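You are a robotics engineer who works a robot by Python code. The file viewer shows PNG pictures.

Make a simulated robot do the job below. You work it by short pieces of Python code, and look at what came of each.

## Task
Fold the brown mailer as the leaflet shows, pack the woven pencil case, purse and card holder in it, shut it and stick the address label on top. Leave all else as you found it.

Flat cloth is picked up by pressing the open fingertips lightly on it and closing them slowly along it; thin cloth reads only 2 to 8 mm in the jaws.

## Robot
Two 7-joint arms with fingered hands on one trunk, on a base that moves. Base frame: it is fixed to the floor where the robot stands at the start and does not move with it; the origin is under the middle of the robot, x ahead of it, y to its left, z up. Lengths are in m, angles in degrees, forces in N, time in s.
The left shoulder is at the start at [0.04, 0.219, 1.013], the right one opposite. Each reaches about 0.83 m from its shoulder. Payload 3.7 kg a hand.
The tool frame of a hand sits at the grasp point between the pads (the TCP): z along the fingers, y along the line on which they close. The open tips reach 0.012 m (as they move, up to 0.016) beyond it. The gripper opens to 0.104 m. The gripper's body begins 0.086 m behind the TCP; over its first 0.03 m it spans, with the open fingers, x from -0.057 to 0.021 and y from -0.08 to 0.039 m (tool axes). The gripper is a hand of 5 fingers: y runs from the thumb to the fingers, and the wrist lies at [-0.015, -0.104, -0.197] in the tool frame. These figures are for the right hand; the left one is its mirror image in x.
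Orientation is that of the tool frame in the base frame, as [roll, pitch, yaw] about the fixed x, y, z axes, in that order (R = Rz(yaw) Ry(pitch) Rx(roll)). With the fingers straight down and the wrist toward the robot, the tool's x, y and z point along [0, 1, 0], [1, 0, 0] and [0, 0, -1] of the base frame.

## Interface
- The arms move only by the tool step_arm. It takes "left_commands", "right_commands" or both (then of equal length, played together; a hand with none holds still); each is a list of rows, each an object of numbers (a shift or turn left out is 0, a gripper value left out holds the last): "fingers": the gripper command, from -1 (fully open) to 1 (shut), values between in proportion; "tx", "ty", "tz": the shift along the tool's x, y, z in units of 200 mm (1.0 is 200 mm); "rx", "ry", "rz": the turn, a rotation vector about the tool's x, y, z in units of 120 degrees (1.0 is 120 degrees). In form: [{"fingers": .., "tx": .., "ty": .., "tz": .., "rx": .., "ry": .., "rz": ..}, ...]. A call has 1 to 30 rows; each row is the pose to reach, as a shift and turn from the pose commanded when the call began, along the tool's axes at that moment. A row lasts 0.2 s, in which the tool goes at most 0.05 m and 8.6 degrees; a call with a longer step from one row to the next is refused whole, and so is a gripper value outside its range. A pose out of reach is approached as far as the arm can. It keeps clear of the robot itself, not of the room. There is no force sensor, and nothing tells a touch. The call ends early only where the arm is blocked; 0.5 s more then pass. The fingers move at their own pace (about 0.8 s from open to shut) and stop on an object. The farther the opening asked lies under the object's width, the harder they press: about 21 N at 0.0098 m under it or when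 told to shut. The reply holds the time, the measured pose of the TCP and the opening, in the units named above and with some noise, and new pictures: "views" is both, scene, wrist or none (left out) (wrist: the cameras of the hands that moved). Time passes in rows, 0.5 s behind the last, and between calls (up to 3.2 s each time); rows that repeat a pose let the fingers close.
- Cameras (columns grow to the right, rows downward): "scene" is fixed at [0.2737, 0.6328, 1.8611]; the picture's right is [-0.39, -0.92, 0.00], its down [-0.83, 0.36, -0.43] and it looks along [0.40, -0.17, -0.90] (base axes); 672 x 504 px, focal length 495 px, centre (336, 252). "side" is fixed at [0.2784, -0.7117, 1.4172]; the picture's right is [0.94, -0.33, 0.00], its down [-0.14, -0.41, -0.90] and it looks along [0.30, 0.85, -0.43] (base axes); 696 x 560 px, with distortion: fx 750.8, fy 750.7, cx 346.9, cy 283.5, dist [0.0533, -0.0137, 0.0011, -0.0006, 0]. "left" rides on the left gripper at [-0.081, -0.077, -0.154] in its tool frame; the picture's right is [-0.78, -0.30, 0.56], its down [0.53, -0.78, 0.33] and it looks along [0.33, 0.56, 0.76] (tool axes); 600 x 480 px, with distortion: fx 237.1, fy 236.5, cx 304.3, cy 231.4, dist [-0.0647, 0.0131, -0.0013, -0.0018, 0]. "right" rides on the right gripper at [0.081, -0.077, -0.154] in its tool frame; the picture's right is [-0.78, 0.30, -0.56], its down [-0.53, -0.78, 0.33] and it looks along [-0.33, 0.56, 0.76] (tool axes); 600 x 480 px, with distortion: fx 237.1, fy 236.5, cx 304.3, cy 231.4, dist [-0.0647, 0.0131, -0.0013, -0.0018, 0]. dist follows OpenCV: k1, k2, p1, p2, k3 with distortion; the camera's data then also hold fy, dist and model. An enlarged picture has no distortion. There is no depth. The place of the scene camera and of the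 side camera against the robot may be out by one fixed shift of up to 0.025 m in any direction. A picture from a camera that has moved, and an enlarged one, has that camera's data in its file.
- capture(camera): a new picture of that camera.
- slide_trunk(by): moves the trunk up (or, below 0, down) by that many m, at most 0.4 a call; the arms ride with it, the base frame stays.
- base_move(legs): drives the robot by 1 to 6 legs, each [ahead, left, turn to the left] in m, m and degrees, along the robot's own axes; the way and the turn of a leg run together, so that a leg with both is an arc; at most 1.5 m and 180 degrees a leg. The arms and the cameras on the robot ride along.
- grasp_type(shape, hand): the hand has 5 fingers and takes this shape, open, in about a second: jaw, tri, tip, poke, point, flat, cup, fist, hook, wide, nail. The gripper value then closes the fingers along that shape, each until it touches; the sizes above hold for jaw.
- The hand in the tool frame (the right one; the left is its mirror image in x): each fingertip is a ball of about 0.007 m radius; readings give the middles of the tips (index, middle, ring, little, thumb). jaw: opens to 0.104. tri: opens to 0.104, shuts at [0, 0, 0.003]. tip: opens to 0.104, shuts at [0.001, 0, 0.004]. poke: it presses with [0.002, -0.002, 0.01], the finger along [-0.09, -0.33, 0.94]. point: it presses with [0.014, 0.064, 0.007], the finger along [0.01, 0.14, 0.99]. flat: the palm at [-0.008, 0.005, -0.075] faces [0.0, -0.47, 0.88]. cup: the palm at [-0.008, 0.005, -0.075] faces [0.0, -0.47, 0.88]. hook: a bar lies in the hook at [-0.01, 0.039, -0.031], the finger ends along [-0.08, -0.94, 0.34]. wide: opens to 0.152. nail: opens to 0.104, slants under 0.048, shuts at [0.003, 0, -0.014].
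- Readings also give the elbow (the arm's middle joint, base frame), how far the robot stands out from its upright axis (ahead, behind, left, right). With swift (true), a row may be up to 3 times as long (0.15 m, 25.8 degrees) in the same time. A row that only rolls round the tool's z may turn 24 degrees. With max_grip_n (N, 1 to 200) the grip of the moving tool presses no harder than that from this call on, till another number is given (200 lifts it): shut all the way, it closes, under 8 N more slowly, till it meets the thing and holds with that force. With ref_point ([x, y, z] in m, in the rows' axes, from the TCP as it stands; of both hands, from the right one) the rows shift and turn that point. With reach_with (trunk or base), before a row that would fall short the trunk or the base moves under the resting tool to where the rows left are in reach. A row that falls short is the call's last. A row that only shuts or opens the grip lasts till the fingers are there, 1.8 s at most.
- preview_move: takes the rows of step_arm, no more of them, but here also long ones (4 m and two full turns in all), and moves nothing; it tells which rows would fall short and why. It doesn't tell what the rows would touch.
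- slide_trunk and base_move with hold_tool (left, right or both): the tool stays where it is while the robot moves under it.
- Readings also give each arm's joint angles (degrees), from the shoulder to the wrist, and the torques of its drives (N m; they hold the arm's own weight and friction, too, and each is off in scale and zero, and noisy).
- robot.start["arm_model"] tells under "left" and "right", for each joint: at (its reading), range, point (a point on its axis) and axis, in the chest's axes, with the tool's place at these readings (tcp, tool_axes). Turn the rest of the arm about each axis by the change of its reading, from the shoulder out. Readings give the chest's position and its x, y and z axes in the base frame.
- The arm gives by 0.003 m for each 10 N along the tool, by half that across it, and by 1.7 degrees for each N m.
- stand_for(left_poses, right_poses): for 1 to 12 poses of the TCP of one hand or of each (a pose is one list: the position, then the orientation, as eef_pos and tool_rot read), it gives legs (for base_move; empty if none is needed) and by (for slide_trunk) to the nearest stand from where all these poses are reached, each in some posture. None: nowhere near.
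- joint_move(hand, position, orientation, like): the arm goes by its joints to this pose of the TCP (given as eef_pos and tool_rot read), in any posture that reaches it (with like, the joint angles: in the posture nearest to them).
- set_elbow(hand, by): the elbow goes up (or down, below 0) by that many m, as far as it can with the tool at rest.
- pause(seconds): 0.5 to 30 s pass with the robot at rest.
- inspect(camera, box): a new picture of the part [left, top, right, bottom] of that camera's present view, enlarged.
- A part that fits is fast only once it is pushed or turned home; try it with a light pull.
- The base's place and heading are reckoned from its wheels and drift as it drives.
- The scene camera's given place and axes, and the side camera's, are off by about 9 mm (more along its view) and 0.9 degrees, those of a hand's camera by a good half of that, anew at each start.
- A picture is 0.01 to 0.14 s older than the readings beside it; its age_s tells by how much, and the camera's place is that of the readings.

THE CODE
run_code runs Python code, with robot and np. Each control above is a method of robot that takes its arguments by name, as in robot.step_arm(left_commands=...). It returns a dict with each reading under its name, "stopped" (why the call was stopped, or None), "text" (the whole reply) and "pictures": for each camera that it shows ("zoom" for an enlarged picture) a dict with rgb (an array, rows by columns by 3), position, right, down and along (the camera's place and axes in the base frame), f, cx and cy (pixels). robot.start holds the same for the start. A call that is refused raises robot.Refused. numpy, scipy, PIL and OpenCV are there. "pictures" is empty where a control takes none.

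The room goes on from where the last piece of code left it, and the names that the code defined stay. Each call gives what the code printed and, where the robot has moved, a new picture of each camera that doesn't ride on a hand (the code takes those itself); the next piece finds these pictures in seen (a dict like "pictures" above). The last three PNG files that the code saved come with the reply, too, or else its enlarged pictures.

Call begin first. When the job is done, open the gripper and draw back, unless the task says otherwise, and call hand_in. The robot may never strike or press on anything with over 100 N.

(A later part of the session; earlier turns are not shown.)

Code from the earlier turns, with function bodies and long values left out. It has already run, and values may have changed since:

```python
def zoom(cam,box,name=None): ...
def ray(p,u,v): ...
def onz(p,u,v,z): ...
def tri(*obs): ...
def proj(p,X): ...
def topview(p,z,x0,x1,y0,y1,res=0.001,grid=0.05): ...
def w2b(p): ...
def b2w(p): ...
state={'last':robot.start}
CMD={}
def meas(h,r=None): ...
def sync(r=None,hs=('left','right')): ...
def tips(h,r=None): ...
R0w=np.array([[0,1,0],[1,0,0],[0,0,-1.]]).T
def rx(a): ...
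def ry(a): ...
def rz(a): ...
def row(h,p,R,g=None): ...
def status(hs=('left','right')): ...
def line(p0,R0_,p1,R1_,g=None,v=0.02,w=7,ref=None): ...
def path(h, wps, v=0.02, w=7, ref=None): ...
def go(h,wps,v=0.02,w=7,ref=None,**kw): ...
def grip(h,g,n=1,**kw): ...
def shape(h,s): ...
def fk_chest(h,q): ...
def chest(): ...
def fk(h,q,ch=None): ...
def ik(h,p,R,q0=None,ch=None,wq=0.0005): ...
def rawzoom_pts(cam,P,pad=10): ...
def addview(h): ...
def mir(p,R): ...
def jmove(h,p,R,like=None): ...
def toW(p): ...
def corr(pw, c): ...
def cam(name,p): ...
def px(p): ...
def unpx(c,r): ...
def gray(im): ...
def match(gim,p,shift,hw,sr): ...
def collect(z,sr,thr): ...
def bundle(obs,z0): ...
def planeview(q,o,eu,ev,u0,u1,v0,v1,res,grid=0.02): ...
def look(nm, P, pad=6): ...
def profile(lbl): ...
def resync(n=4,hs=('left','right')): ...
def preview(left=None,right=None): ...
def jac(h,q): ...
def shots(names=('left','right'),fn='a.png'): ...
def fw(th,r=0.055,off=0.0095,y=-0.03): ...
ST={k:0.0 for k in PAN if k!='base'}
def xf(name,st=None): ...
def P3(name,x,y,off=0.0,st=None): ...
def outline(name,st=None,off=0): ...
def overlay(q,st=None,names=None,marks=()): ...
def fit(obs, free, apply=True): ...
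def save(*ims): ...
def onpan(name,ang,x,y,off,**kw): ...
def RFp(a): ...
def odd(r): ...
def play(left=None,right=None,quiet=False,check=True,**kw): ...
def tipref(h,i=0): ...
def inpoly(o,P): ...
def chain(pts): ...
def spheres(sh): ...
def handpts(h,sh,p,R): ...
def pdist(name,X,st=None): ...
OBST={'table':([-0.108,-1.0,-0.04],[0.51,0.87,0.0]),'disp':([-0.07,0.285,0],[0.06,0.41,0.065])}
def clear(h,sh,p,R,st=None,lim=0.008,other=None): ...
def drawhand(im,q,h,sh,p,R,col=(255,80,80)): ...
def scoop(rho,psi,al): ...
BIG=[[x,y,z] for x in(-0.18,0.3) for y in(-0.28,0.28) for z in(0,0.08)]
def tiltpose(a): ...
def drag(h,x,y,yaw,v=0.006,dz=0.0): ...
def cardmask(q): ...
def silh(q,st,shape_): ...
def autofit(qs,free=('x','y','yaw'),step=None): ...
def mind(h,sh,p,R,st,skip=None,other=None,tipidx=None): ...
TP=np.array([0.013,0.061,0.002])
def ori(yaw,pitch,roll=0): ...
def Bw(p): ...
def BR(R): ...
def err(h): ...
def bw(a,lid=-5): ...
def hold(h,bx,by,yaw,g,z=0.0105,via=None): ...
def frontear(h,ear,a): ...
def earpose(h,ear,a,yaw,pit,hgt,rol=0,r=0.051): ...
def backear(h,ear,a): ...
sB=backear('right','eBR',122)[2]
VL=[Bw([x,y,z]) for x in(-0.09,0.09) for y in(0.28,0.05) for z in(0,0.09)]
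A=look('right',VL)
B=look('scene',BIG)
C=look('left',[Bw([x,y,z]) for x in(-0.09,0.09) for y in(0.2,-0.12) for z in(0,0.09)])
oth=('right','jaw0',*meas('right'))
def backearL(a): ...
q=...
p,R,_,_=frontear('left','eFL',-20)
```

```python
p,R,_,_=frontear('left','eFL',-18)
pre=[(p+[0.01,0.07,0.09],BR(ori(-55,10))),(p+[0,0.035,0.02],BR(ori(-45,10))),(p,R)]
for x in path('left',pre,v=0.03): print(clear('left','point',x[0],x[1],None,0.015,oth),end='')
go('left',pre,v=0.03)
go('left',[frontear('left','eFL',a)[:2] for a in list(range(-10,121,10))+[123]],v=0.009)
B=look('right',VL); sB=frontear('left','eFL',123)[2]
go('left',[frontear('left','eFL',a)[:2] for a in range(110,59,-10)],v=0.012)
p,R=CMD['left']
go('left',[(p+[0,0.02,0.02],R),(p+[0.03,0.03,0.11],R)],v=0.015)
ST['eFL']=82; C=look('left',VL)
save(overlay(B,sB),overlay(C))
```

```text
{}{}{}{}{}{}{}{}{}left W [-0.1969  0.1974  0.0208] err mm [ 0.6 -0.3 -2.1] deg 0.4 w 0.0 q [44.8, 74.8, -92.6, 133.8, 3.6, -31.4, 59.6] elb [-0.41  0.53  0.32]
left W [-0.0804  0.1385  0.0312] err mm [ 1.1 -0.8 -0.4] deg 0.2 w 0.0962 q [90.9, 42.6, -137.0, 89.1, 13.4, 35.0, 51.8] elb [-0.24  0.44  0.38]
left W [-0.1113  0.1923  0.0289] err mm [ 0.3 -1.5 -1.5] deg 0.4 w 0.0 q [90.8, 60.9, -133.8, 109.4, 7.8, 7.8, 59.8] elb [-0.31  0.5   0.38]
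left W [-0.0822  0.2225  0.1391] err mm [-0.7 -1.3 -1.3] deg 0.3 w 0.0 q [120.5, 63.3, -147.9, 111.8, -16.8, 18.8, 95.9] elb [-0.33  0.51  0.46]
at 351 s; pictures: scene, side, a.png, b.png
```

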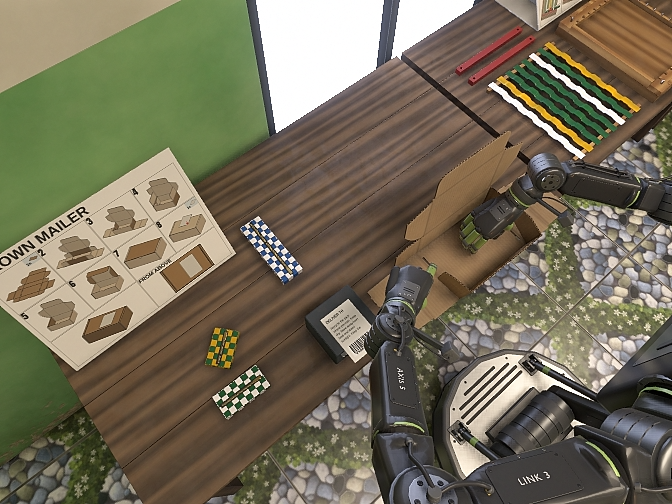

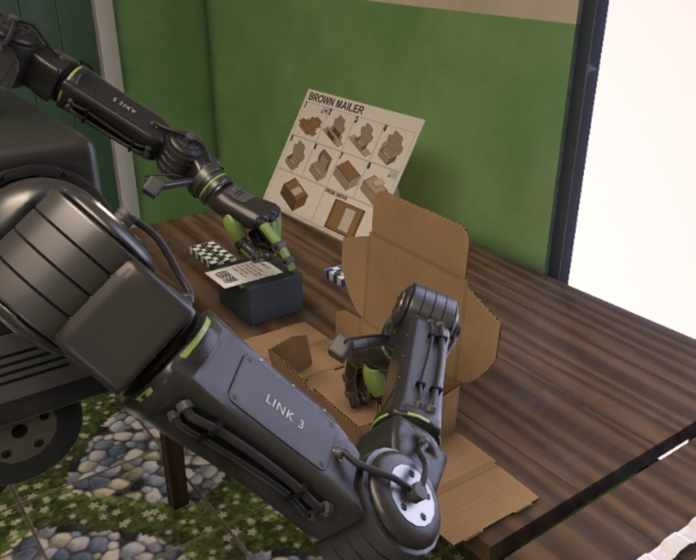

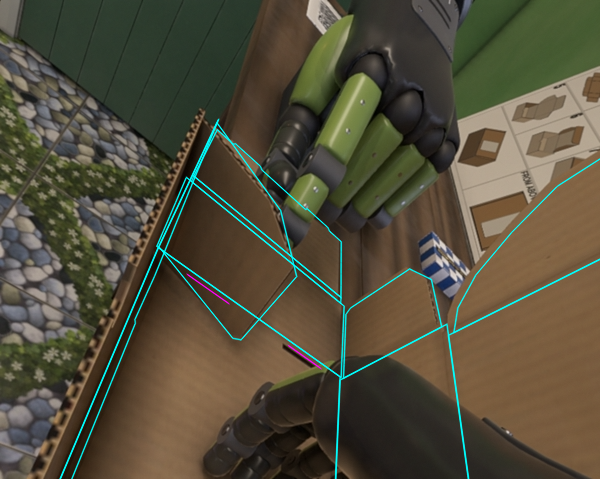

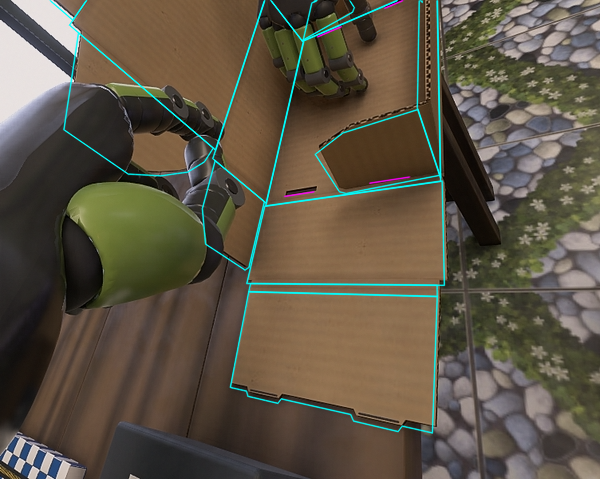

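```python
ST.update(F=80.5,x=-0.062,y=-0.0135,yaw=-1.2)
r=robot.set_elbow(hand='left',by=-0.14); state['last']=r; status(['left'])
p,R,_,_=backearL(-14)
pre=[(p+[-0.01,0.02,0.11],R),(p+[0,0.012,0.03],R),(p,R)]
for x in path('left',pre,v=0.025): print(clear('left','point',x[0],x[1],None,0.012,oth),end='')
go('left',pre,v=0.025)
go('left',[backearL(a)[:2] for a in list(range(-5,116,10))+[122]],v=0.009)
B=look('right',VL); sB=backearL(122)[2]
go('left',[backearL(a)[:2] for a in range(110,59,-10)],v=0.012)
p,R=CMD['left']
go('left',[(p+[-0.01,0.015,0.02],R),(p+[-0.05,0.03,0.11],R)],v=0.015)
ST['eBL']=84; C=look('left',VL); D=look('scene',BIG)
save(overlay(B,sB),overlay(C),overlay(D))
```

```text
left W [-0.0818  0.2223  0.1389] err mm [-0.3 -1.5 -1.5] deg 0.3 w 0.0 q [47.5, 70.8, -57.6, 111.8, -73.0, 41.3, 138.5] elb [-0.38  0.53  0.32]
{}{}{}{'DL:i': 8}{'DL:i': 2}{'DL:i': 7}{}{}{'eBL:i': 11}{'eBL:i': 10}{'eBL:i': 10, 'eBL:t': 8}left W [0.0495 0.2048 0.0314] err mm [-0.9 -1.  -0.6] deg 0.3 w 0.0 q [61.5, 30.1, -62.7, 47.3, -72.4, 74.4, 94.6] elb [-0.22  0.38  0.27]
left W [-0.0477  0.1368  0.0404] err mm [-0.4 -1.5  0.1] deg 0.4 w 0.096 q [44.3, 49.2, -62.6, 96.8, -88.0, 39.7, 144.8] elb [-0.32  0.46  0.24]
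left W [-0.0189  0.1921  0.0349] err mm [ 2.  -1.4 -0.7] deg 0.4 w 0.0 q [47.8, 45.9, -58.3, 79.4, -72.3, 58.4, 112.6] elb [-0.3   0.45  0.25]
left W [-0.0707  0.2219  0.1444] err mm [ 0.2 -1.5 -1.2] deg 0.4 w 0.0 q [51.6, 61.2, -54.0, 99.8, -68.3, 62.4, 125.2] elb [-0.34  0.5   0.3 ]
at 368 s; pictures: scene, side, a.png, b.png, c.png
```

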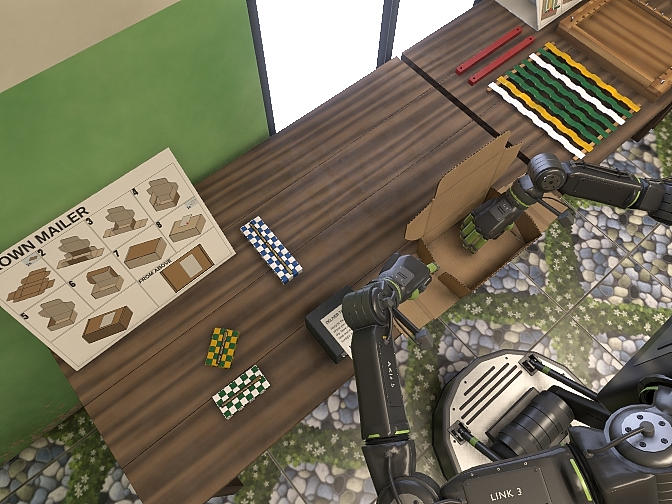

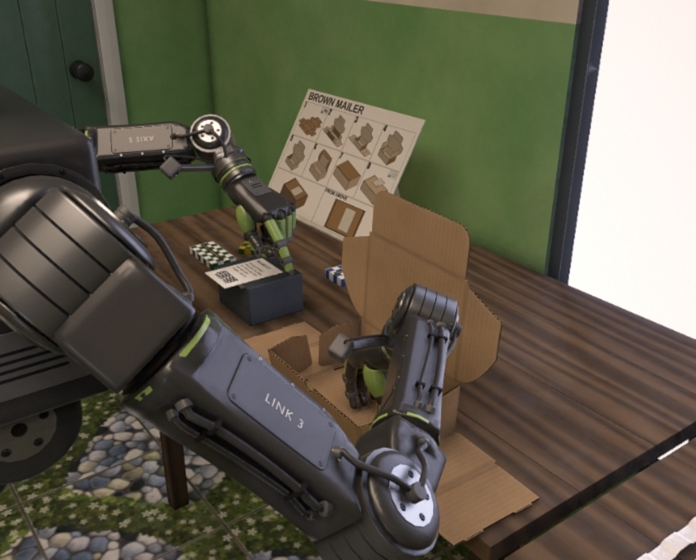

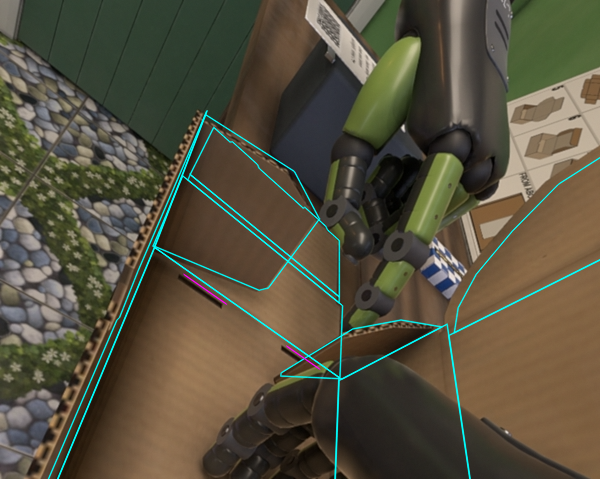

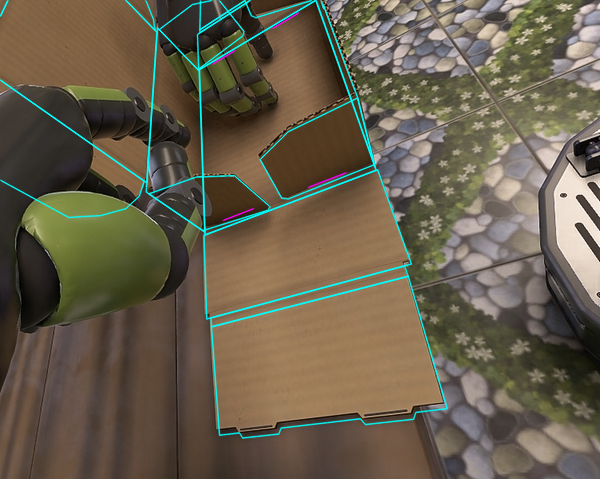

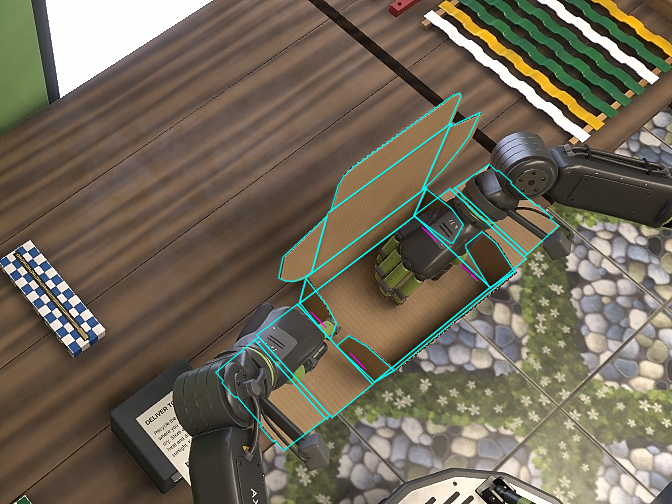

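```python
ST.update(F=79,eFL=82)
def sidelift(h,th):
    s=1 if h=='left' else -1; n='SL' if s==1 else 'SR'
    s2=dict(ST); s2[n]=max(th,0)
    bx=np.interp(th,[0,15,50],[-0.0605-(ST['x']+0.062)+s*0.178*np.radians(ST['yaw']),-0.058,-0.04])
    c=P3(n,bx,s*0.177,-0.009,s2)+[0,0,min(th,0)*0.001]
    R=BR(ori(-s*np.interp(th,[0,45,90],[35,45,60]),np.interp(th,[0,45,90],[50,38,20]))); T=TP*([-1,1,1] if h=='left' else 1)
    return c-R@T,R,s2,c
for q0 in (state['last']['left_joint angles'],[0,40,-30,110,100,-20,-40]):
  q=q0
  for a in(-14,0,15,30,45,60,75,90):
    p,R,s2,c=sidelift('left',a); q,er,_=ik('left',p,R,q); print(a,c,np.round(q),round(er,3),clear('left','point',p,R,s2,0.012,oth))
p,R,_,_=sidelift('left',-14)
pre=[([-0.16,0.27,0.13],BR(ori(-55,20))),(p+[-0.04,0.04,0.08],BR(ori(-45,40))),(p+[-0.035,0.01,0],R),(p,R)]
pp=path('left',pre+[sidelift('left',a)[:2] for a in range(0,91,15)],v=0.03); preview(left=pp)
```

```text
-14 [-0.1225  0.1648 -0.0215] [  13.   56.  -79.   90. -118.  -48.  163.] 0.0 {'IL:i': 11, 'IL:r': 10, 'SL:i': 8, 'stL:i': 10, 'table:i': 7}
0 [-0.1225  0.1648 -0.0075] [  13.   58.  -78.   94. -117.  -47.  161.] 0.0 {'IL:i': 4, 'IL:l': 4, 'IL:m': 4, 'IL:r': 1, 'SL:i': -5, 'stL:i': -1, 'table:i': 7}
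15 [-0.1163  0.1649  0.0086] [  17.   62.  -78.   99. -117.  -39.  163.] 0.0 {'IL:i': -2, 'IL:l': 5, 'IL:m': 4, 'IL:r': 2, 'SL:i': -5, 'stL:i': -4, 'table:i': 4, 'table:r': 12}
30 [-0.1086  0.1608  0.0242] [  21.   66.  -78.  104. -118.  -30.  166.] 0.0 {'IL:i': -3, 'IL:m': 4, 'IL:palm': 9, 'IL:r': 5, 'SL:i': -2, 'stL:i': -3}
45 [-0.1011  0.1529  0.0383] [  27.   68.  -79.  107. -119.  -22.  170.] 0.0 {'IL:i': 2, 'IL:m': 9, 'SL:i': 0, 'stL:i': 1}
60 [-0.0988  0.1416  0.0498] [  55.   70. -105.  111. -112.  -17.  170.] 0.0 {'IL:i': 5, 'SL:i': 0, 'stL:i': 3}
75 [-0.099   0.1278  0.0581] [  82.   65. -131.  113. -105.  -15.  170.] 0.0 {'IL:i': 8, 'SL:i': 0, 'stL:i': 5}
90 [-0.0994  0.1123  0.0625] [  98.   56. -145.  114.  -98.  -13.  170.] 0.0 {'IL:i': 11, 'SL:i': 0, 'eFL:i': -3, 'stL:i': 7}
-14 [-0.1225  0.1648 -0.0215] [  1.  53. -60.  90.  49.  41. -11.] 0.0 {'IL:i': 11, 'IL:r': 10, 'SL:i': 8, 'stL:i': 10, 'table:i': 7}
0 [-0.1225  0.1648 -0.0075] [ -0.  55. -59.  94.  50.  40. -12.] 0.0 {'IL:i': 4, 'IL:l': 4, 'IL:m': 4, 'IL:r': 1, 'SL:i': -5, 'stL:i': -1, 'table:i': 7}
15 [-0.1163  0.1649  0.0086] [  3.  60. -59.  99.  51.  32. -10.] 0.0 {'IL:i': -2, 'IL:l': 5, 'IL:m': 4, 'IL:r': 2, 'SL:i': -5, 'stL:i': -4, 'table:i': 4, 'table:r': 12}
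30 [-0.1086  0.1608  0.0242] [  7.  64. -60. 104.  50.  25.  -6.] 0.0 {'IL:i': -3, 'IL:m': 4, 'IL:palm': 9, 'IL:r': 5, 'SL:i': -2, 'stL:i': -3}
45 [-0.1011  0.1529  0.0383] [ 15.  67. -63. 107.  48.  17.  -0.] 0.0 {'IL:i': 2, 'IL:m': 9, 'SL:i': 0, 'stL:i': 1}
60 [-0.0988  0.1416  0.0498] [ 32.  70. -77. 111.  41.  10.  12.] 0.0 {'IL:i': 5, 'SL:i': 0, 'stL:i': 3}
75 [-0.099   0.1278  0.0581] [  60.   69. -103.  113.   36.    6.   24.] 0.0 {'IL:i': 8, 'SL:i': 0, 'stL:i': 5}
90 [-0.0994  0.1123  0.0625] [  86.   63. -128.  113.   35.    4.   32.] 0.0 {'IL:i': 11, 'SL:i': 0, 'eFL:i': -3, 'stL:i': 7}
every row is in reach
left fingertips at the last pose, as now bent (base frame): [[0.533, 0.24, 0.843], [0.489, 0.317, 0.872], [0.496, 0.331, 0.877], [0.503, 0.34, 0.881], [0.503, 0.265, 0.857]]
at 368 s; pictures: scene, side
```

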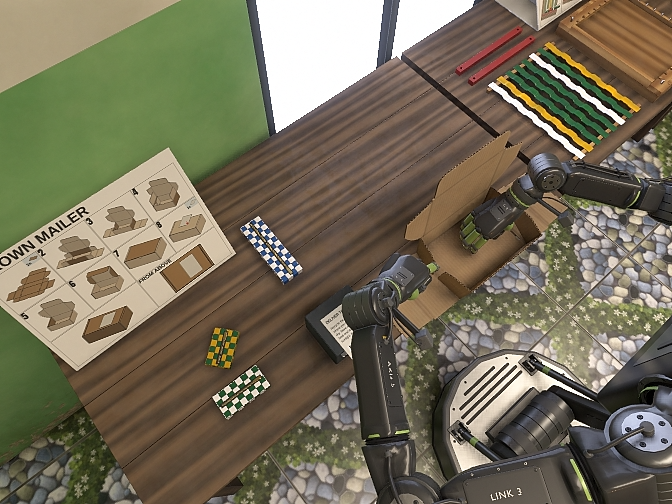

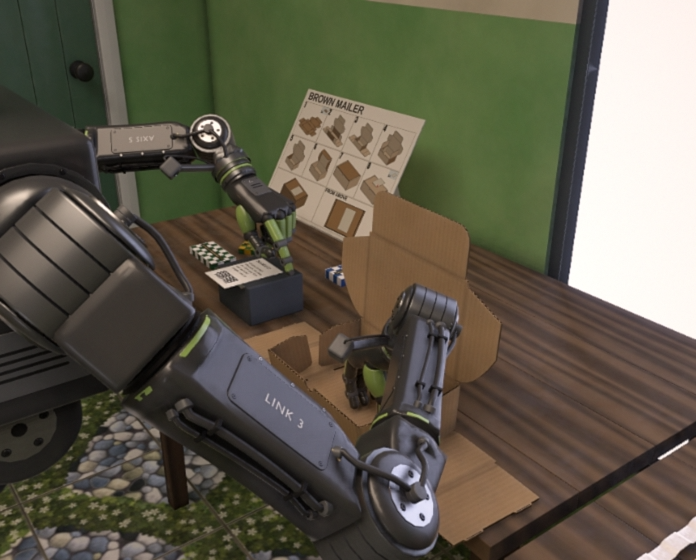

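```python
for x in path('left',pre,v=0.03): print(clear('left','point',x[0],x[1],None,0.012,oth),end='')
go('left',pre,v=0.025)
print(tips('left')[0])
go('left',[sidelift('left',a)[:2] for a in range(0,46,5)],v=0.008)
VL2=[Bw([x,y,z]) for x in(-0.09,0.09) for y in(0.25,0.05) for z in(0,0.14)]
A=look('right',VL2); sA=sidelift('left',45)[2]
go('left',[sidelift('left',a)[:2] for a in range(50,91,5)],v=0.008)
B=look('right',VL2); sB=sidelift('left',90)[2]; sB.update(eFL=90,eBL=90)
save(overlay(A,sA),overlay(B,sB))
```

```text
{}{}{}{}{}{}{}{}{}{}{}{}{}{'IL:i': 11, 'IL:r': 10, 'SL:i': 8, 'stL:i': 10, 'table:i': 7}left W [-0.146   0.1953 -0.0678] err mm [ 1.8 -4.1 -0.9] deg 0.2 w 0.0 q [12.8, 55.1, -77.8, 90.2, 61.6, 47.4, -18.2] elb [-0.43  0.48  0.2 ]
[-0.1213  0.1599 -0.02  ]
left W [-0.1259  0.1965  0.0001] err mm [-0.  -0.9 -2.2] deg 0.2 w 0.0958 q [24.9, 67.6, -76.6, 107.4, 61.1, 21.2, -11.3] elb [-0.41  0.52  0.28]
left W [-0.1145  0.1693  0.0421] err mm [ 1.4 -0.1 -1.5] deg 0.5 w 0.0958 q [84.6, 62.9, -126.3, 113.8, 40.1, 3.0, 26.7] elb [-0.32  0.51  0.37]
at 377 s; pictures: scene, side, a.png, b.png
```

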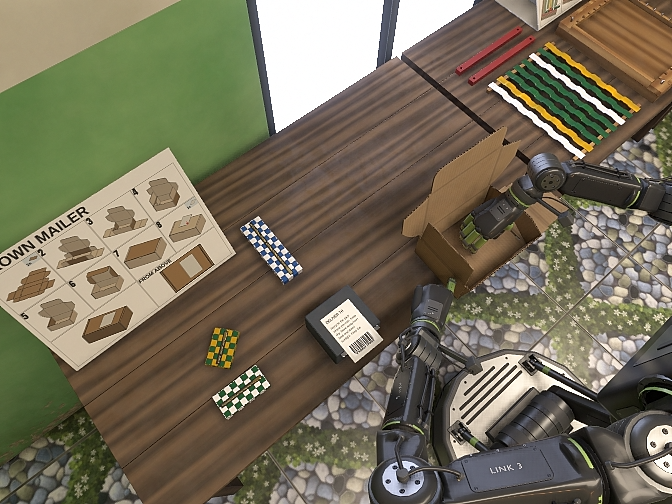

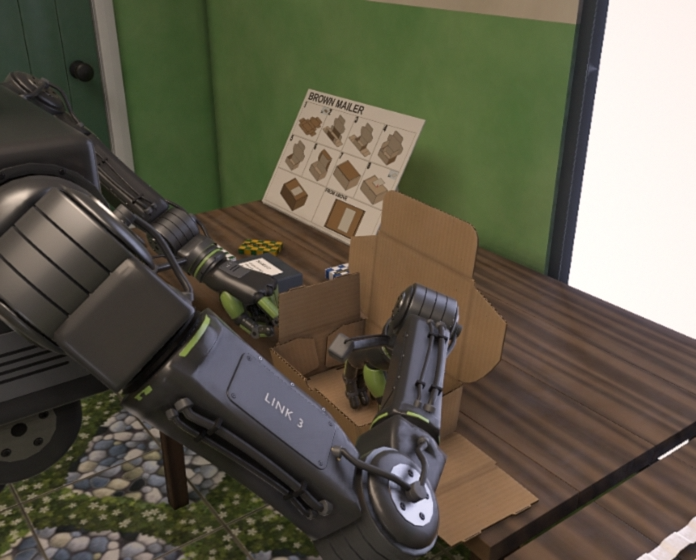

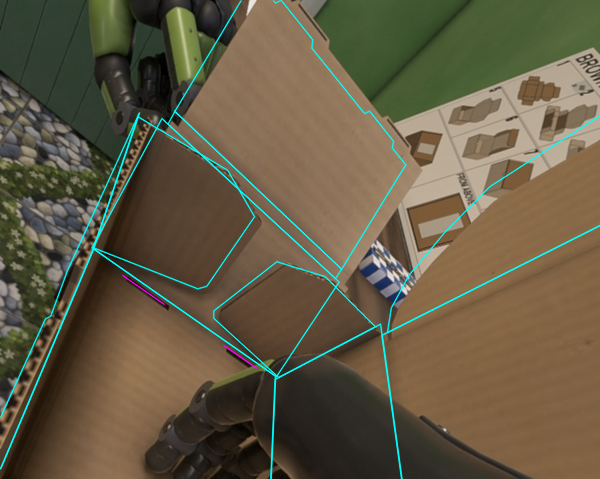

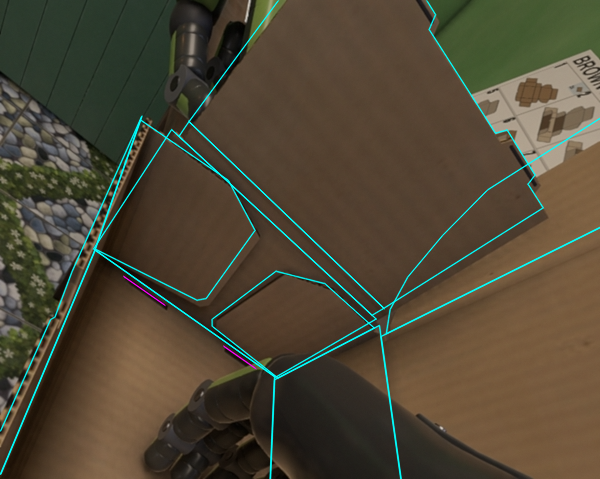

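```python
go('left',[sidelift('left',a)[:2] for a in range(80,39,-10)],v=0.01)
p,R=CMD['left']
go('left',[(p+[-0.05,0.03,0.0],R),(p+[-0.05,0.09,0.08],BR(ori(-55,25))),([-0.12,0.29,0.2],BR(ori(-60,5)))],v=0.025)
shape('left','jaw'); grip('left',0.3,quiet=True)
ST.update(SL=55,B=83,F=81)
A=look('right',VL2); C=look('left',[Bw([x,y,z]) for x in(-0.09,0.09) for y in(0.22,-0.12) for z in(0,0.12)])
save(overlay(A),overlay(C))
```

```text
left W [-0.1276  0.1978 -0.0068] err mm [ 1.  -1.7 -3.5] deg 0.5 w 0.0958 q [18.5, 66.3, -70.4, 105.9, 56.9, 22.4, -8.6] elb [-0.43  0.52  0.26]
left W [-0.1198  0.2902  0.1985] err mm [ 0.2  0.2 -1.5] deg 0.3 w 0.0958 q [45.5, 80.7, -43.2, 117.2, -73.5, 58.5, 147.5] elb [-0.42  0.55  0.36]
at 385 s; pictures: scene, side, a.png, b.png
```

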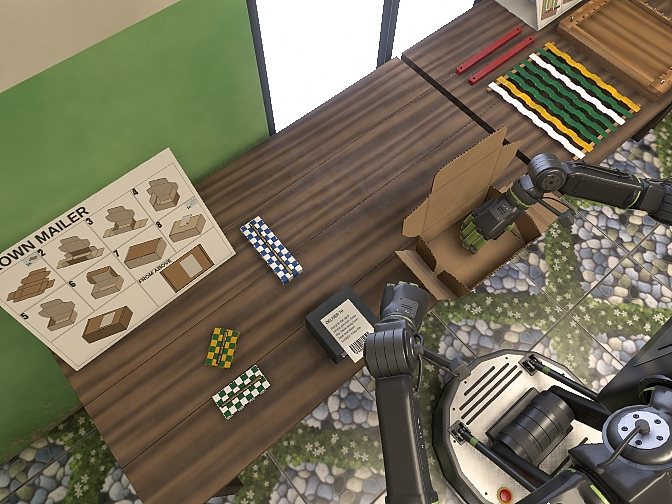

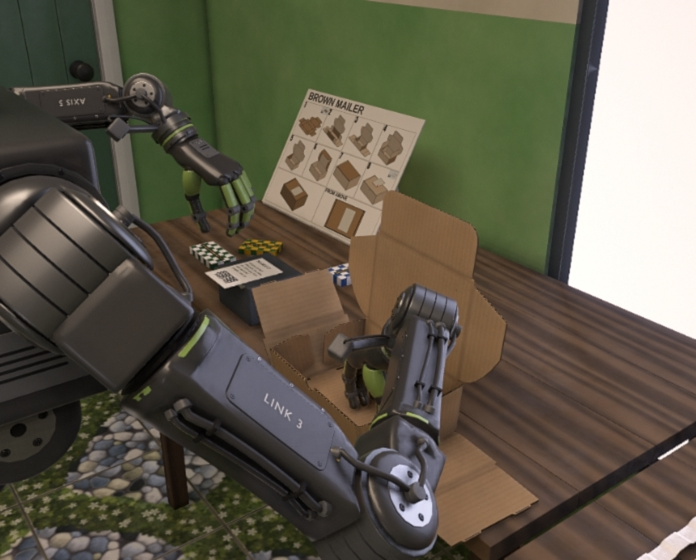

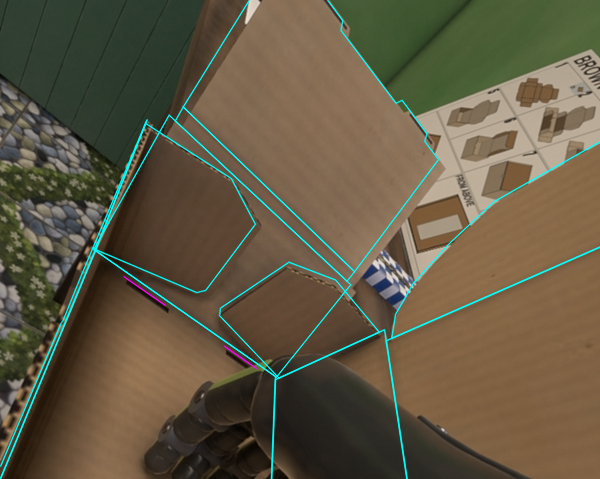

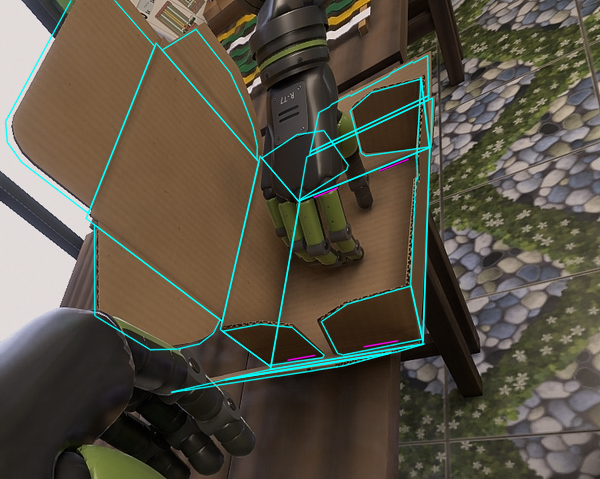

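```python
ST.update(B=84.5,lid=0)
go('left',[([-0.08,0.42,0.3],BR(ori(-50,0)))],v=0.035)
jmove('left',[-0.08,0.42,0.3],BR(ori(-50,0)),[60,75,-55,115,95,-60,-20])
p,R=CMD['right']
go('right',[(p+[0,0,0.02],R),(p+[0,0.0,0.115],R),([-0.12,-0.28,0.15],ori(55,15))],v=0.025)
shape('right','point')
go('left',[([-0.09,0.22,0.22],BR(ori(-75,0))),(Bw([-0.012,0.05,0.17]),BR(ori(-82,0)))],v=0.03)
print(clear('left','jaw0',Bw([-0.012,0.04,0.015]),BR(ori(-82,0)),None,0.03))
hold('left',-0.012,0.04,-82,0.2)
VR2=[Bw([x,y,z]) for x in(-0.09,0.09) for y in(-0.25,-0.05) for z in(0,0.14)]
A=look('left',VR2); C=look('right',[Bw([x,y,z]) for x in(-0.09,0.09) for y in(-0.22,0.12) for z in(0,0.12)]); D=look('scene',BIG)
save(overlay(A),overlay(C),overlay(D))
```

```text
left W [-0.0832  0.4198  0.2974] err mm [-3.2 -0.2 -2.6] deg 0.3 w 0.0371 q [60.5, 77.8, -35.8, 93.3, -72.1, 85.5, 144.6] elb [-0.4   0.54  0.37]
left W [-0.0813  0.4184  0.3001] err mm [-1.3 -1.6  0.1] deg 0.1 w 0.0371 q [79.1, 80.1, -57.8, 92.5, 111.7, -82.0, -36.9] elb [-0.41  0.54  0.39]
right W [-0.1214 -0.28    0.1495] err mm [-1.4  0.  -0.5] deg 0.2 w 0.052 q [-7.9, 67.1, 9.0, 115.5, 101.4, -57.9, -41.6] elb [-0.47 -0.49  0.27]
left W [-0.072   0.0378  0.1689] err mm [ 0.9  1.1 -1.1] deg 0.2 w 0.0371 q [70.9, 33.4, -69.9, 101.6, 88.5, -67.0, -20.5] elb [-0.22  0.39  0.31]
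{'base:i': 2, 'base:l': 16, 'base:m': 1, 'base:r': 5, 'base:t': 2, 'eFL:t': 29, 'table:i': 5, 'table:l': 20, 'table:m': 3, 'table:r': 8, 'table:t': 5}
left W [-0.0729  0.0256  0.0159] err mm [ 0.2 -1.1  5.4] deg 0.1 w 0.0424 q [57.0, 29.4, -77.4, 90.7, 79.5, -52.6, -30.7] elb [-0.24  0.37  0.25]
[0.0116 0.012  0.0159 0.0275 0.0121]
at 405 s; pictures: scene, side, a.png, b.png, c.png
```

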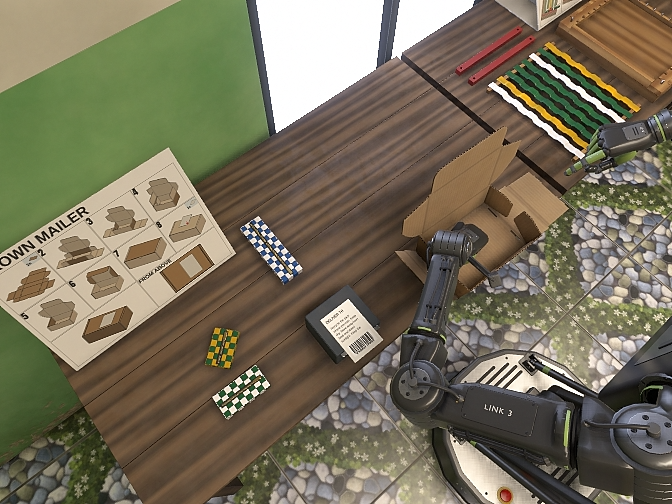

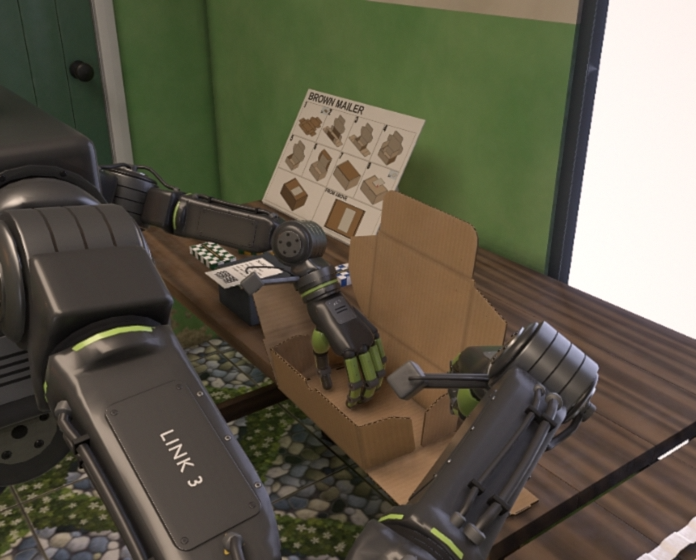

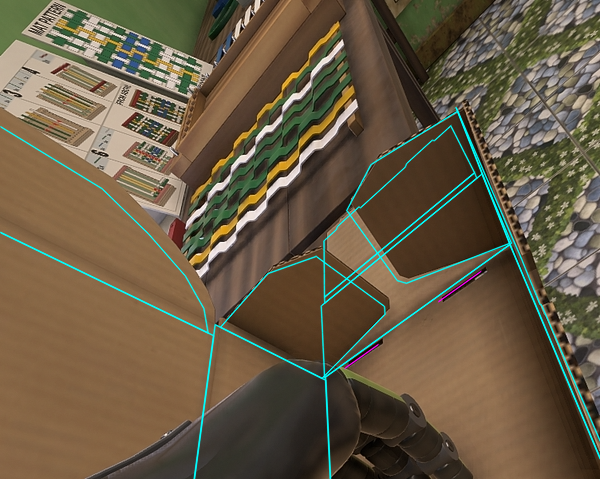

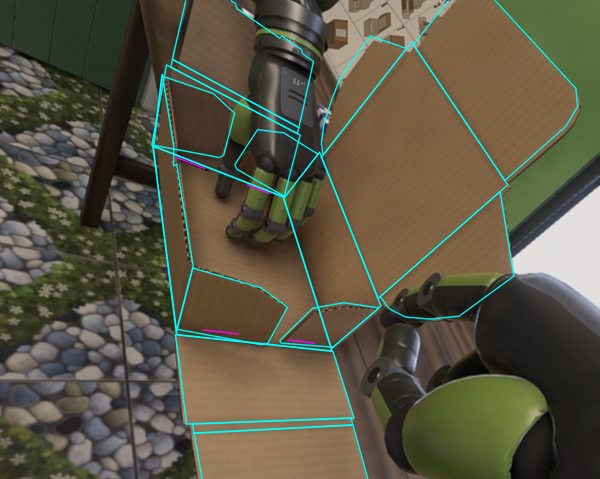

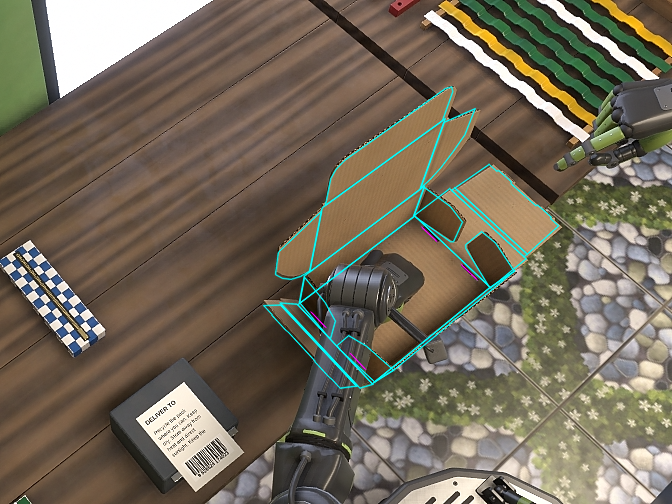

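```python
ST.update(B=84,F=80,x=-0.0625)
oth=('left','jaw0',*meas('left'))
p,R,_,c=sidelift('right',-14); print(c)
pre=[([-0.17,-0.29,0.12],BR(ori(55,22))),(p+[-0.04,-0.05,0.08],BR(ori(45,40))),(p+[-0.035,-0.012,0],R),(p,R)]
for x in path('right',pre,v=0.03): print(clear('right','point',x[0],x[1],None,0.012,oth),end='')
go('right',pre,v=0.025)
print(tips('right')[0])
go('right',[sidelift('right',a)[:2] for a in range(0,91,5)],v=0.008)
B=look('left',VR2); sB=sidelift('right',90)[2]; sB.update(eFR=90,eBR=90)
go('right',[sidelift('right',a)[:2] for a in range(80,39,-10)],v=0.01)
p,R=CMD['right']
go('right',[(p+[-0.05,-0.03,0.0],R),(p+[-0.05,-0.09,0.08],BR(ori(55,25))),([-0.1,-0.33,0.2],BR(ori(65,10)))],v=0.025)
ST['SR']=55
C=look('right',[Bw([x,y,z]) for x in(-0.09,0.09) for y in(-0.22,0.12) for z in(0,0.12)]); A=look('left',VR2)
save(overlay(B,sB),overlay(A),overlay(C))
```

```text
[-0.1225 -0.1893 -0.0215]
{}{}{}{}{}{}{}{'SR:i': 10}{}{'SR:i': 12}{'IR:i': 7, 'IR:l': 6, 'IR:m': 8, 'IR:r': 4, 'SR:i': 5, 'stR:i': 6, 'table:i': 7}right W [-0.1498 -0.2245 -0.0671] err mm [-0.7 -1.8 -0.2] deg 0.2 w 0.0002 q [-22.4, 12.7, 14.7, 87.2, 121.7, -51.8, -114.7] elb [-0.58 -0.28  0.1 ]
[-0.1241 -0.1912 -0.0181]
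right W [-0.1234 -0.1951  0.0436] err mm [ 0.6 -1.1  0. ] deg 0.2 w 0.0002 q [-3.4, 52.6, -12.0, 112.2, 89.9, -47.1, -50.0] elb [-0.47 -0.45  0.2 ]
right W [-0.1373 -0.223  -0.001 ] err mm [0.7 0.4 2.3] deg 0.2 w 0.0959 q [-23.7, 32.6, 6.3, 104.3, 111.6, -39.7, -87.0] elb [-0.57 -0.38  0.14]
right W [-0.0994 -0.3296  0.2003] err mm [0.6 0.4 0.3] deg 0.1 w 0.0959 q [-26.3, 102.1, 13.7, 101.9, 144.1, -50.0, -71.3] elb [-0.43 -0.51  0.45]
at 420 s; pictures: scene, side, a.png, b.png, c.png
```

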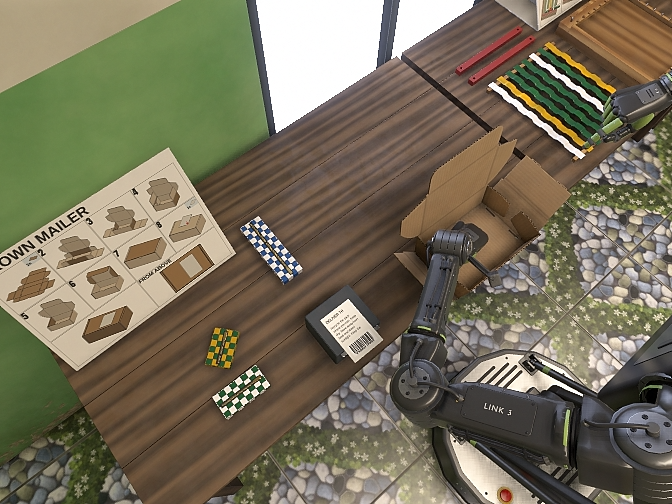

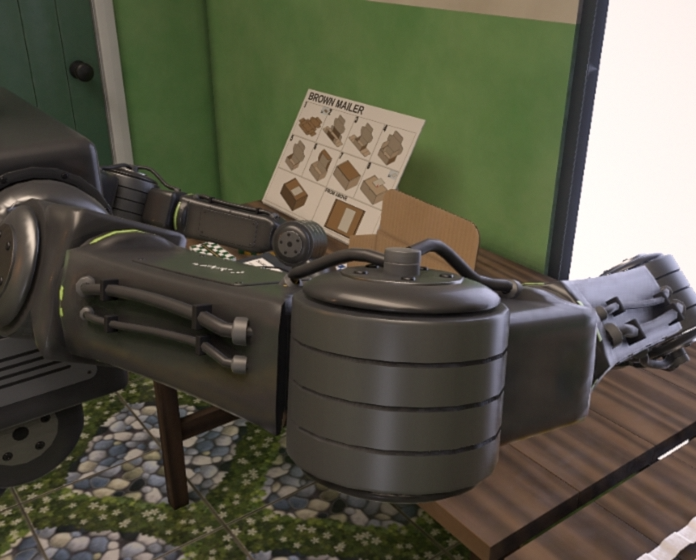

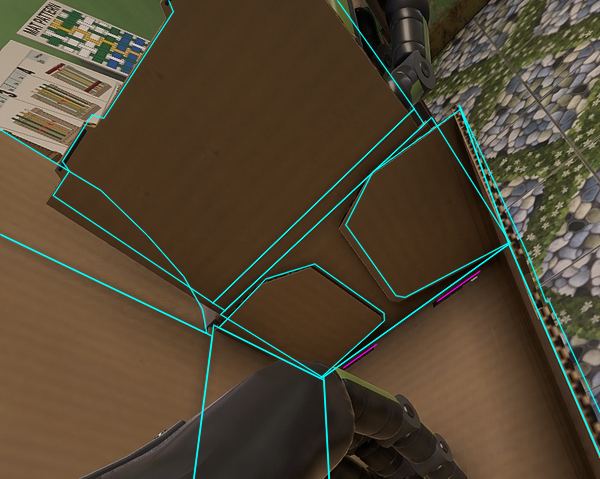

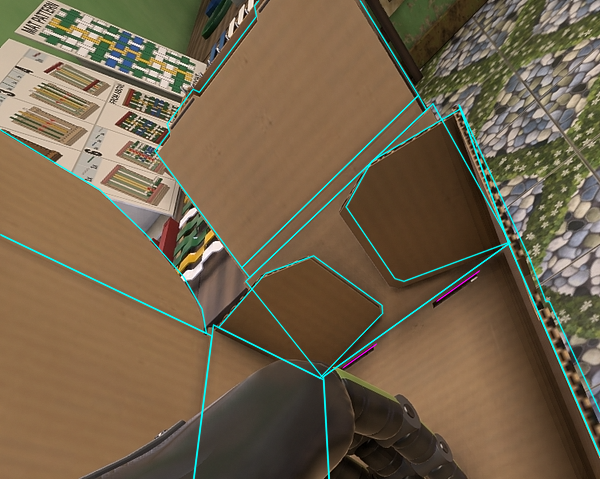

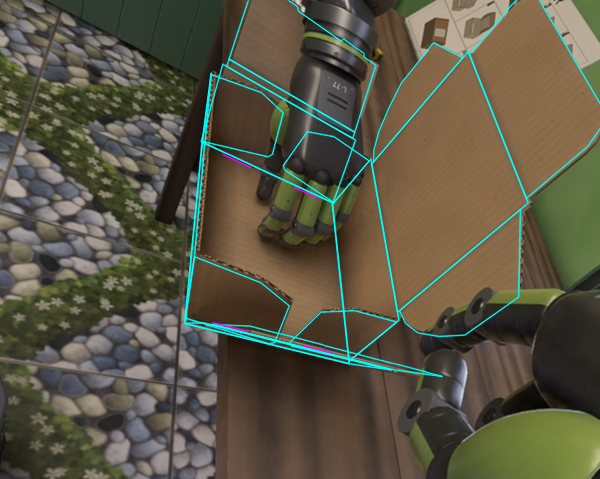

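```python
ST.update(B=82,F=81)
shape('right','jaw'); grip('right',0.0,quiet=True)
def roll(h,phi,rf=0.046,bx=-0.012,du=0.0):
    s=1 if h=='left' else -1; n='L' if s==1 else 'R'
    s2=dict(ST); w=90+min(phi,0); ph=max(phi,0)
    a1=np.interp(ph,[0,90,180],[0,55,90]); s2['S'+n]=w; s2['st'+n]=a1; s2['I'+n]=ph-a1
    if w>85: s2['eF'+n]=90; s2['eB'+n]=90
    f=P3('I'+n,bx,s*(0.198+rf),-0.009,s2)
    zt=np.interp(phi,[60,90,135,180],[0.06,0.055,0.044,0.034])
    t=Bw([bx,s*(0.116+0.0095-du),zt])
    inw=BR(np.eye(3))@np.array([0,-s,0.])
    if phi<60:
        pit=46; sep=np.interp(phi,[30,60],[0.067,0.071]); ey=inw*np.cos(np.radians(pit))+np.array([0,0,1])*np.sin(np.radians(pit)); t=f-ey*sep
    d=f-t; sep=np.linalg.norm(d); pit=np.degrees(np.arcsin(d[2]/sep))
    R=BR(ori(-s*90,pit)); g=1-(sep-0.015)/0.052
    return (f+t)/2-R[:,2]*0.003,R,float(np.clip(g,-1,1)),s2,pit
oth=('left','jaw0',*meas('left')); q=[40,50,-40,90,100,-60,-60]
for a in(-45,-35,-15,0,20,40,60,75,90,110,135,160,180):
    p,R,g,s2,pit=roll('right',a)
    if a<-35: s2['SR']=55
    q,er,_=ik('right',p,R,q); print(a,round(pit),round(g,2),np.round(q),round(er,3),np.round(fk('right',q)[2][5],2),clear('right','jaw0' if g<0.5 else 'jaw1',p,R,s2,0.006,oth),[k for k in clear('left','jaw0',*meas('left'),s2,0.01) if k[0] in 'Is'])
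```

```text
-45 46 0.0 [  27.   43.  -22.   58.  130.  -95. -101.] 0.0 [-0.07 -0.47  0.13] {} []
-35 46 0.0 [ 26.  43. -22.  64. 130. -91. -97.] 0.0 [-0.07 -0.45  0.14] {'IR:i': -7, 'IR:l': -1, 'IR:m': -8, 'IR:r': -10} []
-15 46 0.0 [ 25.  43. -22.  74. 130. -85. -91.] 0.0 [-0.07 -0.41  0.16] {'IR:i': -2, 'IR:l': 6, 'IR:m': -7, 'IR:r': -3} []
0 46 0.0 [ 25.  42. -23.  79. 128. -80. -88.] 0.0 [-0.07 -0.38  0.17] {'IR:i': 0, 'IR:m': -3, 'IR:r': 2} []
20 46 0.0 [ 25.  40. -24.  80. 127. -78. -87.] 0.0 [-0.07 -0.36  0.17] {'IR:i': 0, 'IR:m': -1, 'IR:r': 3} []
40 46 -0.03 [ 25.  39. -25.  81. 126. -76. -87.] 0.0 [-0.07 -0.34  0.16] {'IR:i': 0, 'IR:m': -1, 'IR:r': 3} []
60 47 -0.1 [ 24.  36. -26.  79. 126. -76. -89.] 0.0 [-0.07 -0.33  0.15] {'IR:i': -1, 'IR:m': -2, 'IR:r': 2, 'SR:t': -1, 'eFR:t': 2} []
75 38 -0.1 [ 26.  39. -29.  84. 118. -72. -82.] 0.0 [-0.07 -0.32  0.17] {'IR:i': -1, 'IR:m': -2, 'IR:r': 2, 'SR:t': -1, 'eFR:t': 2} []
90 29 -0.06 [ 29.  40. -33.  88. 110. -69. -75.] 0.0 [-0.07 -0.3   0.2 ] {'IR:i': -1, 'IR:m': -2, 'IR:r': 2, 'SR:t': -1, 'eFR:t': 3} []
110 20 0.02 [ 33.  41. -38.  92. 101. -69. -67.] 0.0 [-0.06 -0.27  0.21] {'IR:i': 0, 'IR:m': -1, 'IR:r': 3, 'SR:t': 1, 'eFR:t': 4} []
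135 9 0.22 [ 38.  40. -44.  94.  90. -71. -58.] 0.0 [-0.06 -0.25  0.23] {'IR:i': 4, 'IR:m': 4, 'other m/m': 23} []
160 -2 0.51 [ 42.  39. -48.  95.  81. -75. -50.] 0.0 [-0.06 -0.22  0.24] {'IR:i': -8, 'IR:l': -7, 'IR:m': -8, 'IR:r': -9, 'IR:t': 4, 'SR:m': 6, 'SR:t': -10, 'eBR:l': 5, 'eBR:r': 4, 'eFR:i': 4, 'eFR:m': 6, 'eFR:t': -10, 'stR:t': -3} []
180 -8 0.79 [ 44.  38. -51.  96.  77. -78. -47.] 0.0 [-0.06 -0.2   0.24] {'IR:i': -8, 'IR:l': -5, 'IR:m': -9, 'IR:r': -8, 'IR:t': 0, 'SR:i': -1, 'SR:l': 2, 'SR:m': -2, 'SR:r': -1, 'SR:t': -7, 'eBR:l': -1, 'eBR:m': 1, 'eBR:r': -4, 'eFR:i': -4, 'eFR:m': 0, 'eFR:t': -4, 'stR:t': 1} []
at 423 s; pictures: scene, side
```

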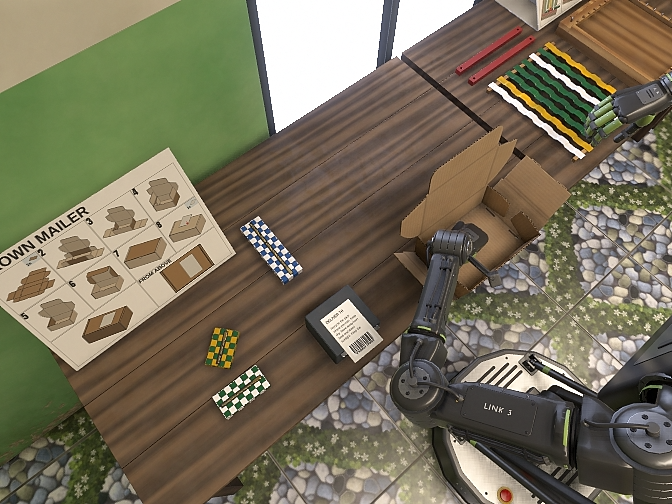

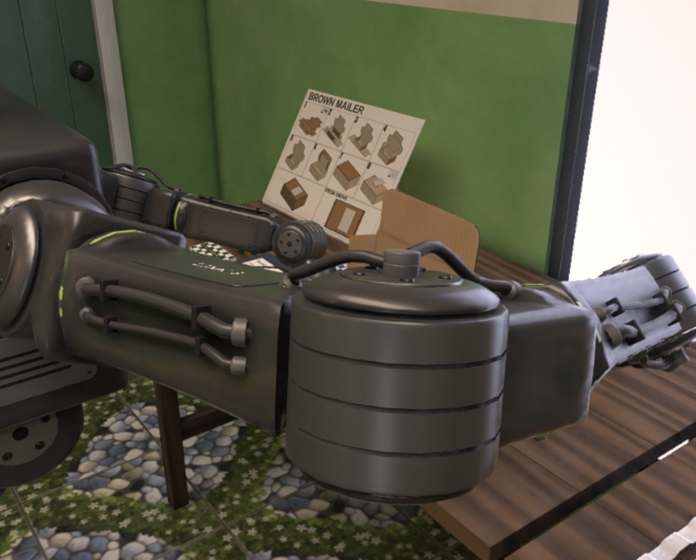

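```python
def rollrows(h,phis,usegrip=True,**k):
    out=[]
    for a in phis:
        p,R,g,_,_=roll(h,a,**k); out.append((p,R,g if usegrip else None))
    return out
p,R,g,_,_=roll('right',-45)
go('right',[(p+[0,-0.03,0.06],R),(p,R)],v=0.025)
go('right',rollrows('right',list(range(-40,1,5))+list(range(10,51,10)),False),v=0.009)
A=look('left',VR2); sA=roll('right',50)[3]; print(tips('right'))
go('right',rollrows('right',range(60,91,10),False),v=0.009)
B=look('left',VR2); sB=roll('right',90)[3]; print(tips('right'))
C=look('right',[Bw([x,y,z]) for x in(-0.09,0.09) for y in(-0.14,0.0) for z in(0,0.1)])
save(overlay(A,sA),overlay(B,sB),overlay(C,sB))
```

```text
Traceback (most recent call last):
  File "code72", line 8, in <module>
    go('right',[(p+[0,-0.03,0.06],R),(p,R)],v=0.025)
    ~~^^^^^^^^^^^^^^^^^^^^^^^^^^^^^^^^^^^^^^^^^^^^^^
  File "code8", line 78, in go
    return play(**{h:path(h,wps,v,w,ref)},**kw)
  File "code24", line 17, in play
    if 'every row is in reach' not in pv['text']: raise RuntimeError('PREVIEW rows %d-%d of %d: '%(i,j,n)+pv['text'])
                                                  ^^^^^^^^^^^^^^^^^^^^^^^^^^^^^^^^^^^^^^^^^^^^^^^^^^^^^^^^^^^^^^^^^^^
RuntimeError: PREVIEW rows 0-10 of 10: right hand would fall short: row 3, 4, 5, 6, 7, 8, 9, 10 (row 3: joint 1, 5 at its end (1 is at the shoulder); short by 0.004 m and 2.0 degrees; another posture of the arm reaches the last pose; with reach_with the robot looks for a place from which the rows are in reach)
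right fingertips at the last pose, as now bent (base frame): [[0.641, -0.078, 0.864], [0.658, -0.073, 0.864], [0.675, -0.071, 0.867], [0.691, -0.074, 0.877], [0.659, -0.121, 0.817]]
at 423 s; pictures: scene, side
```

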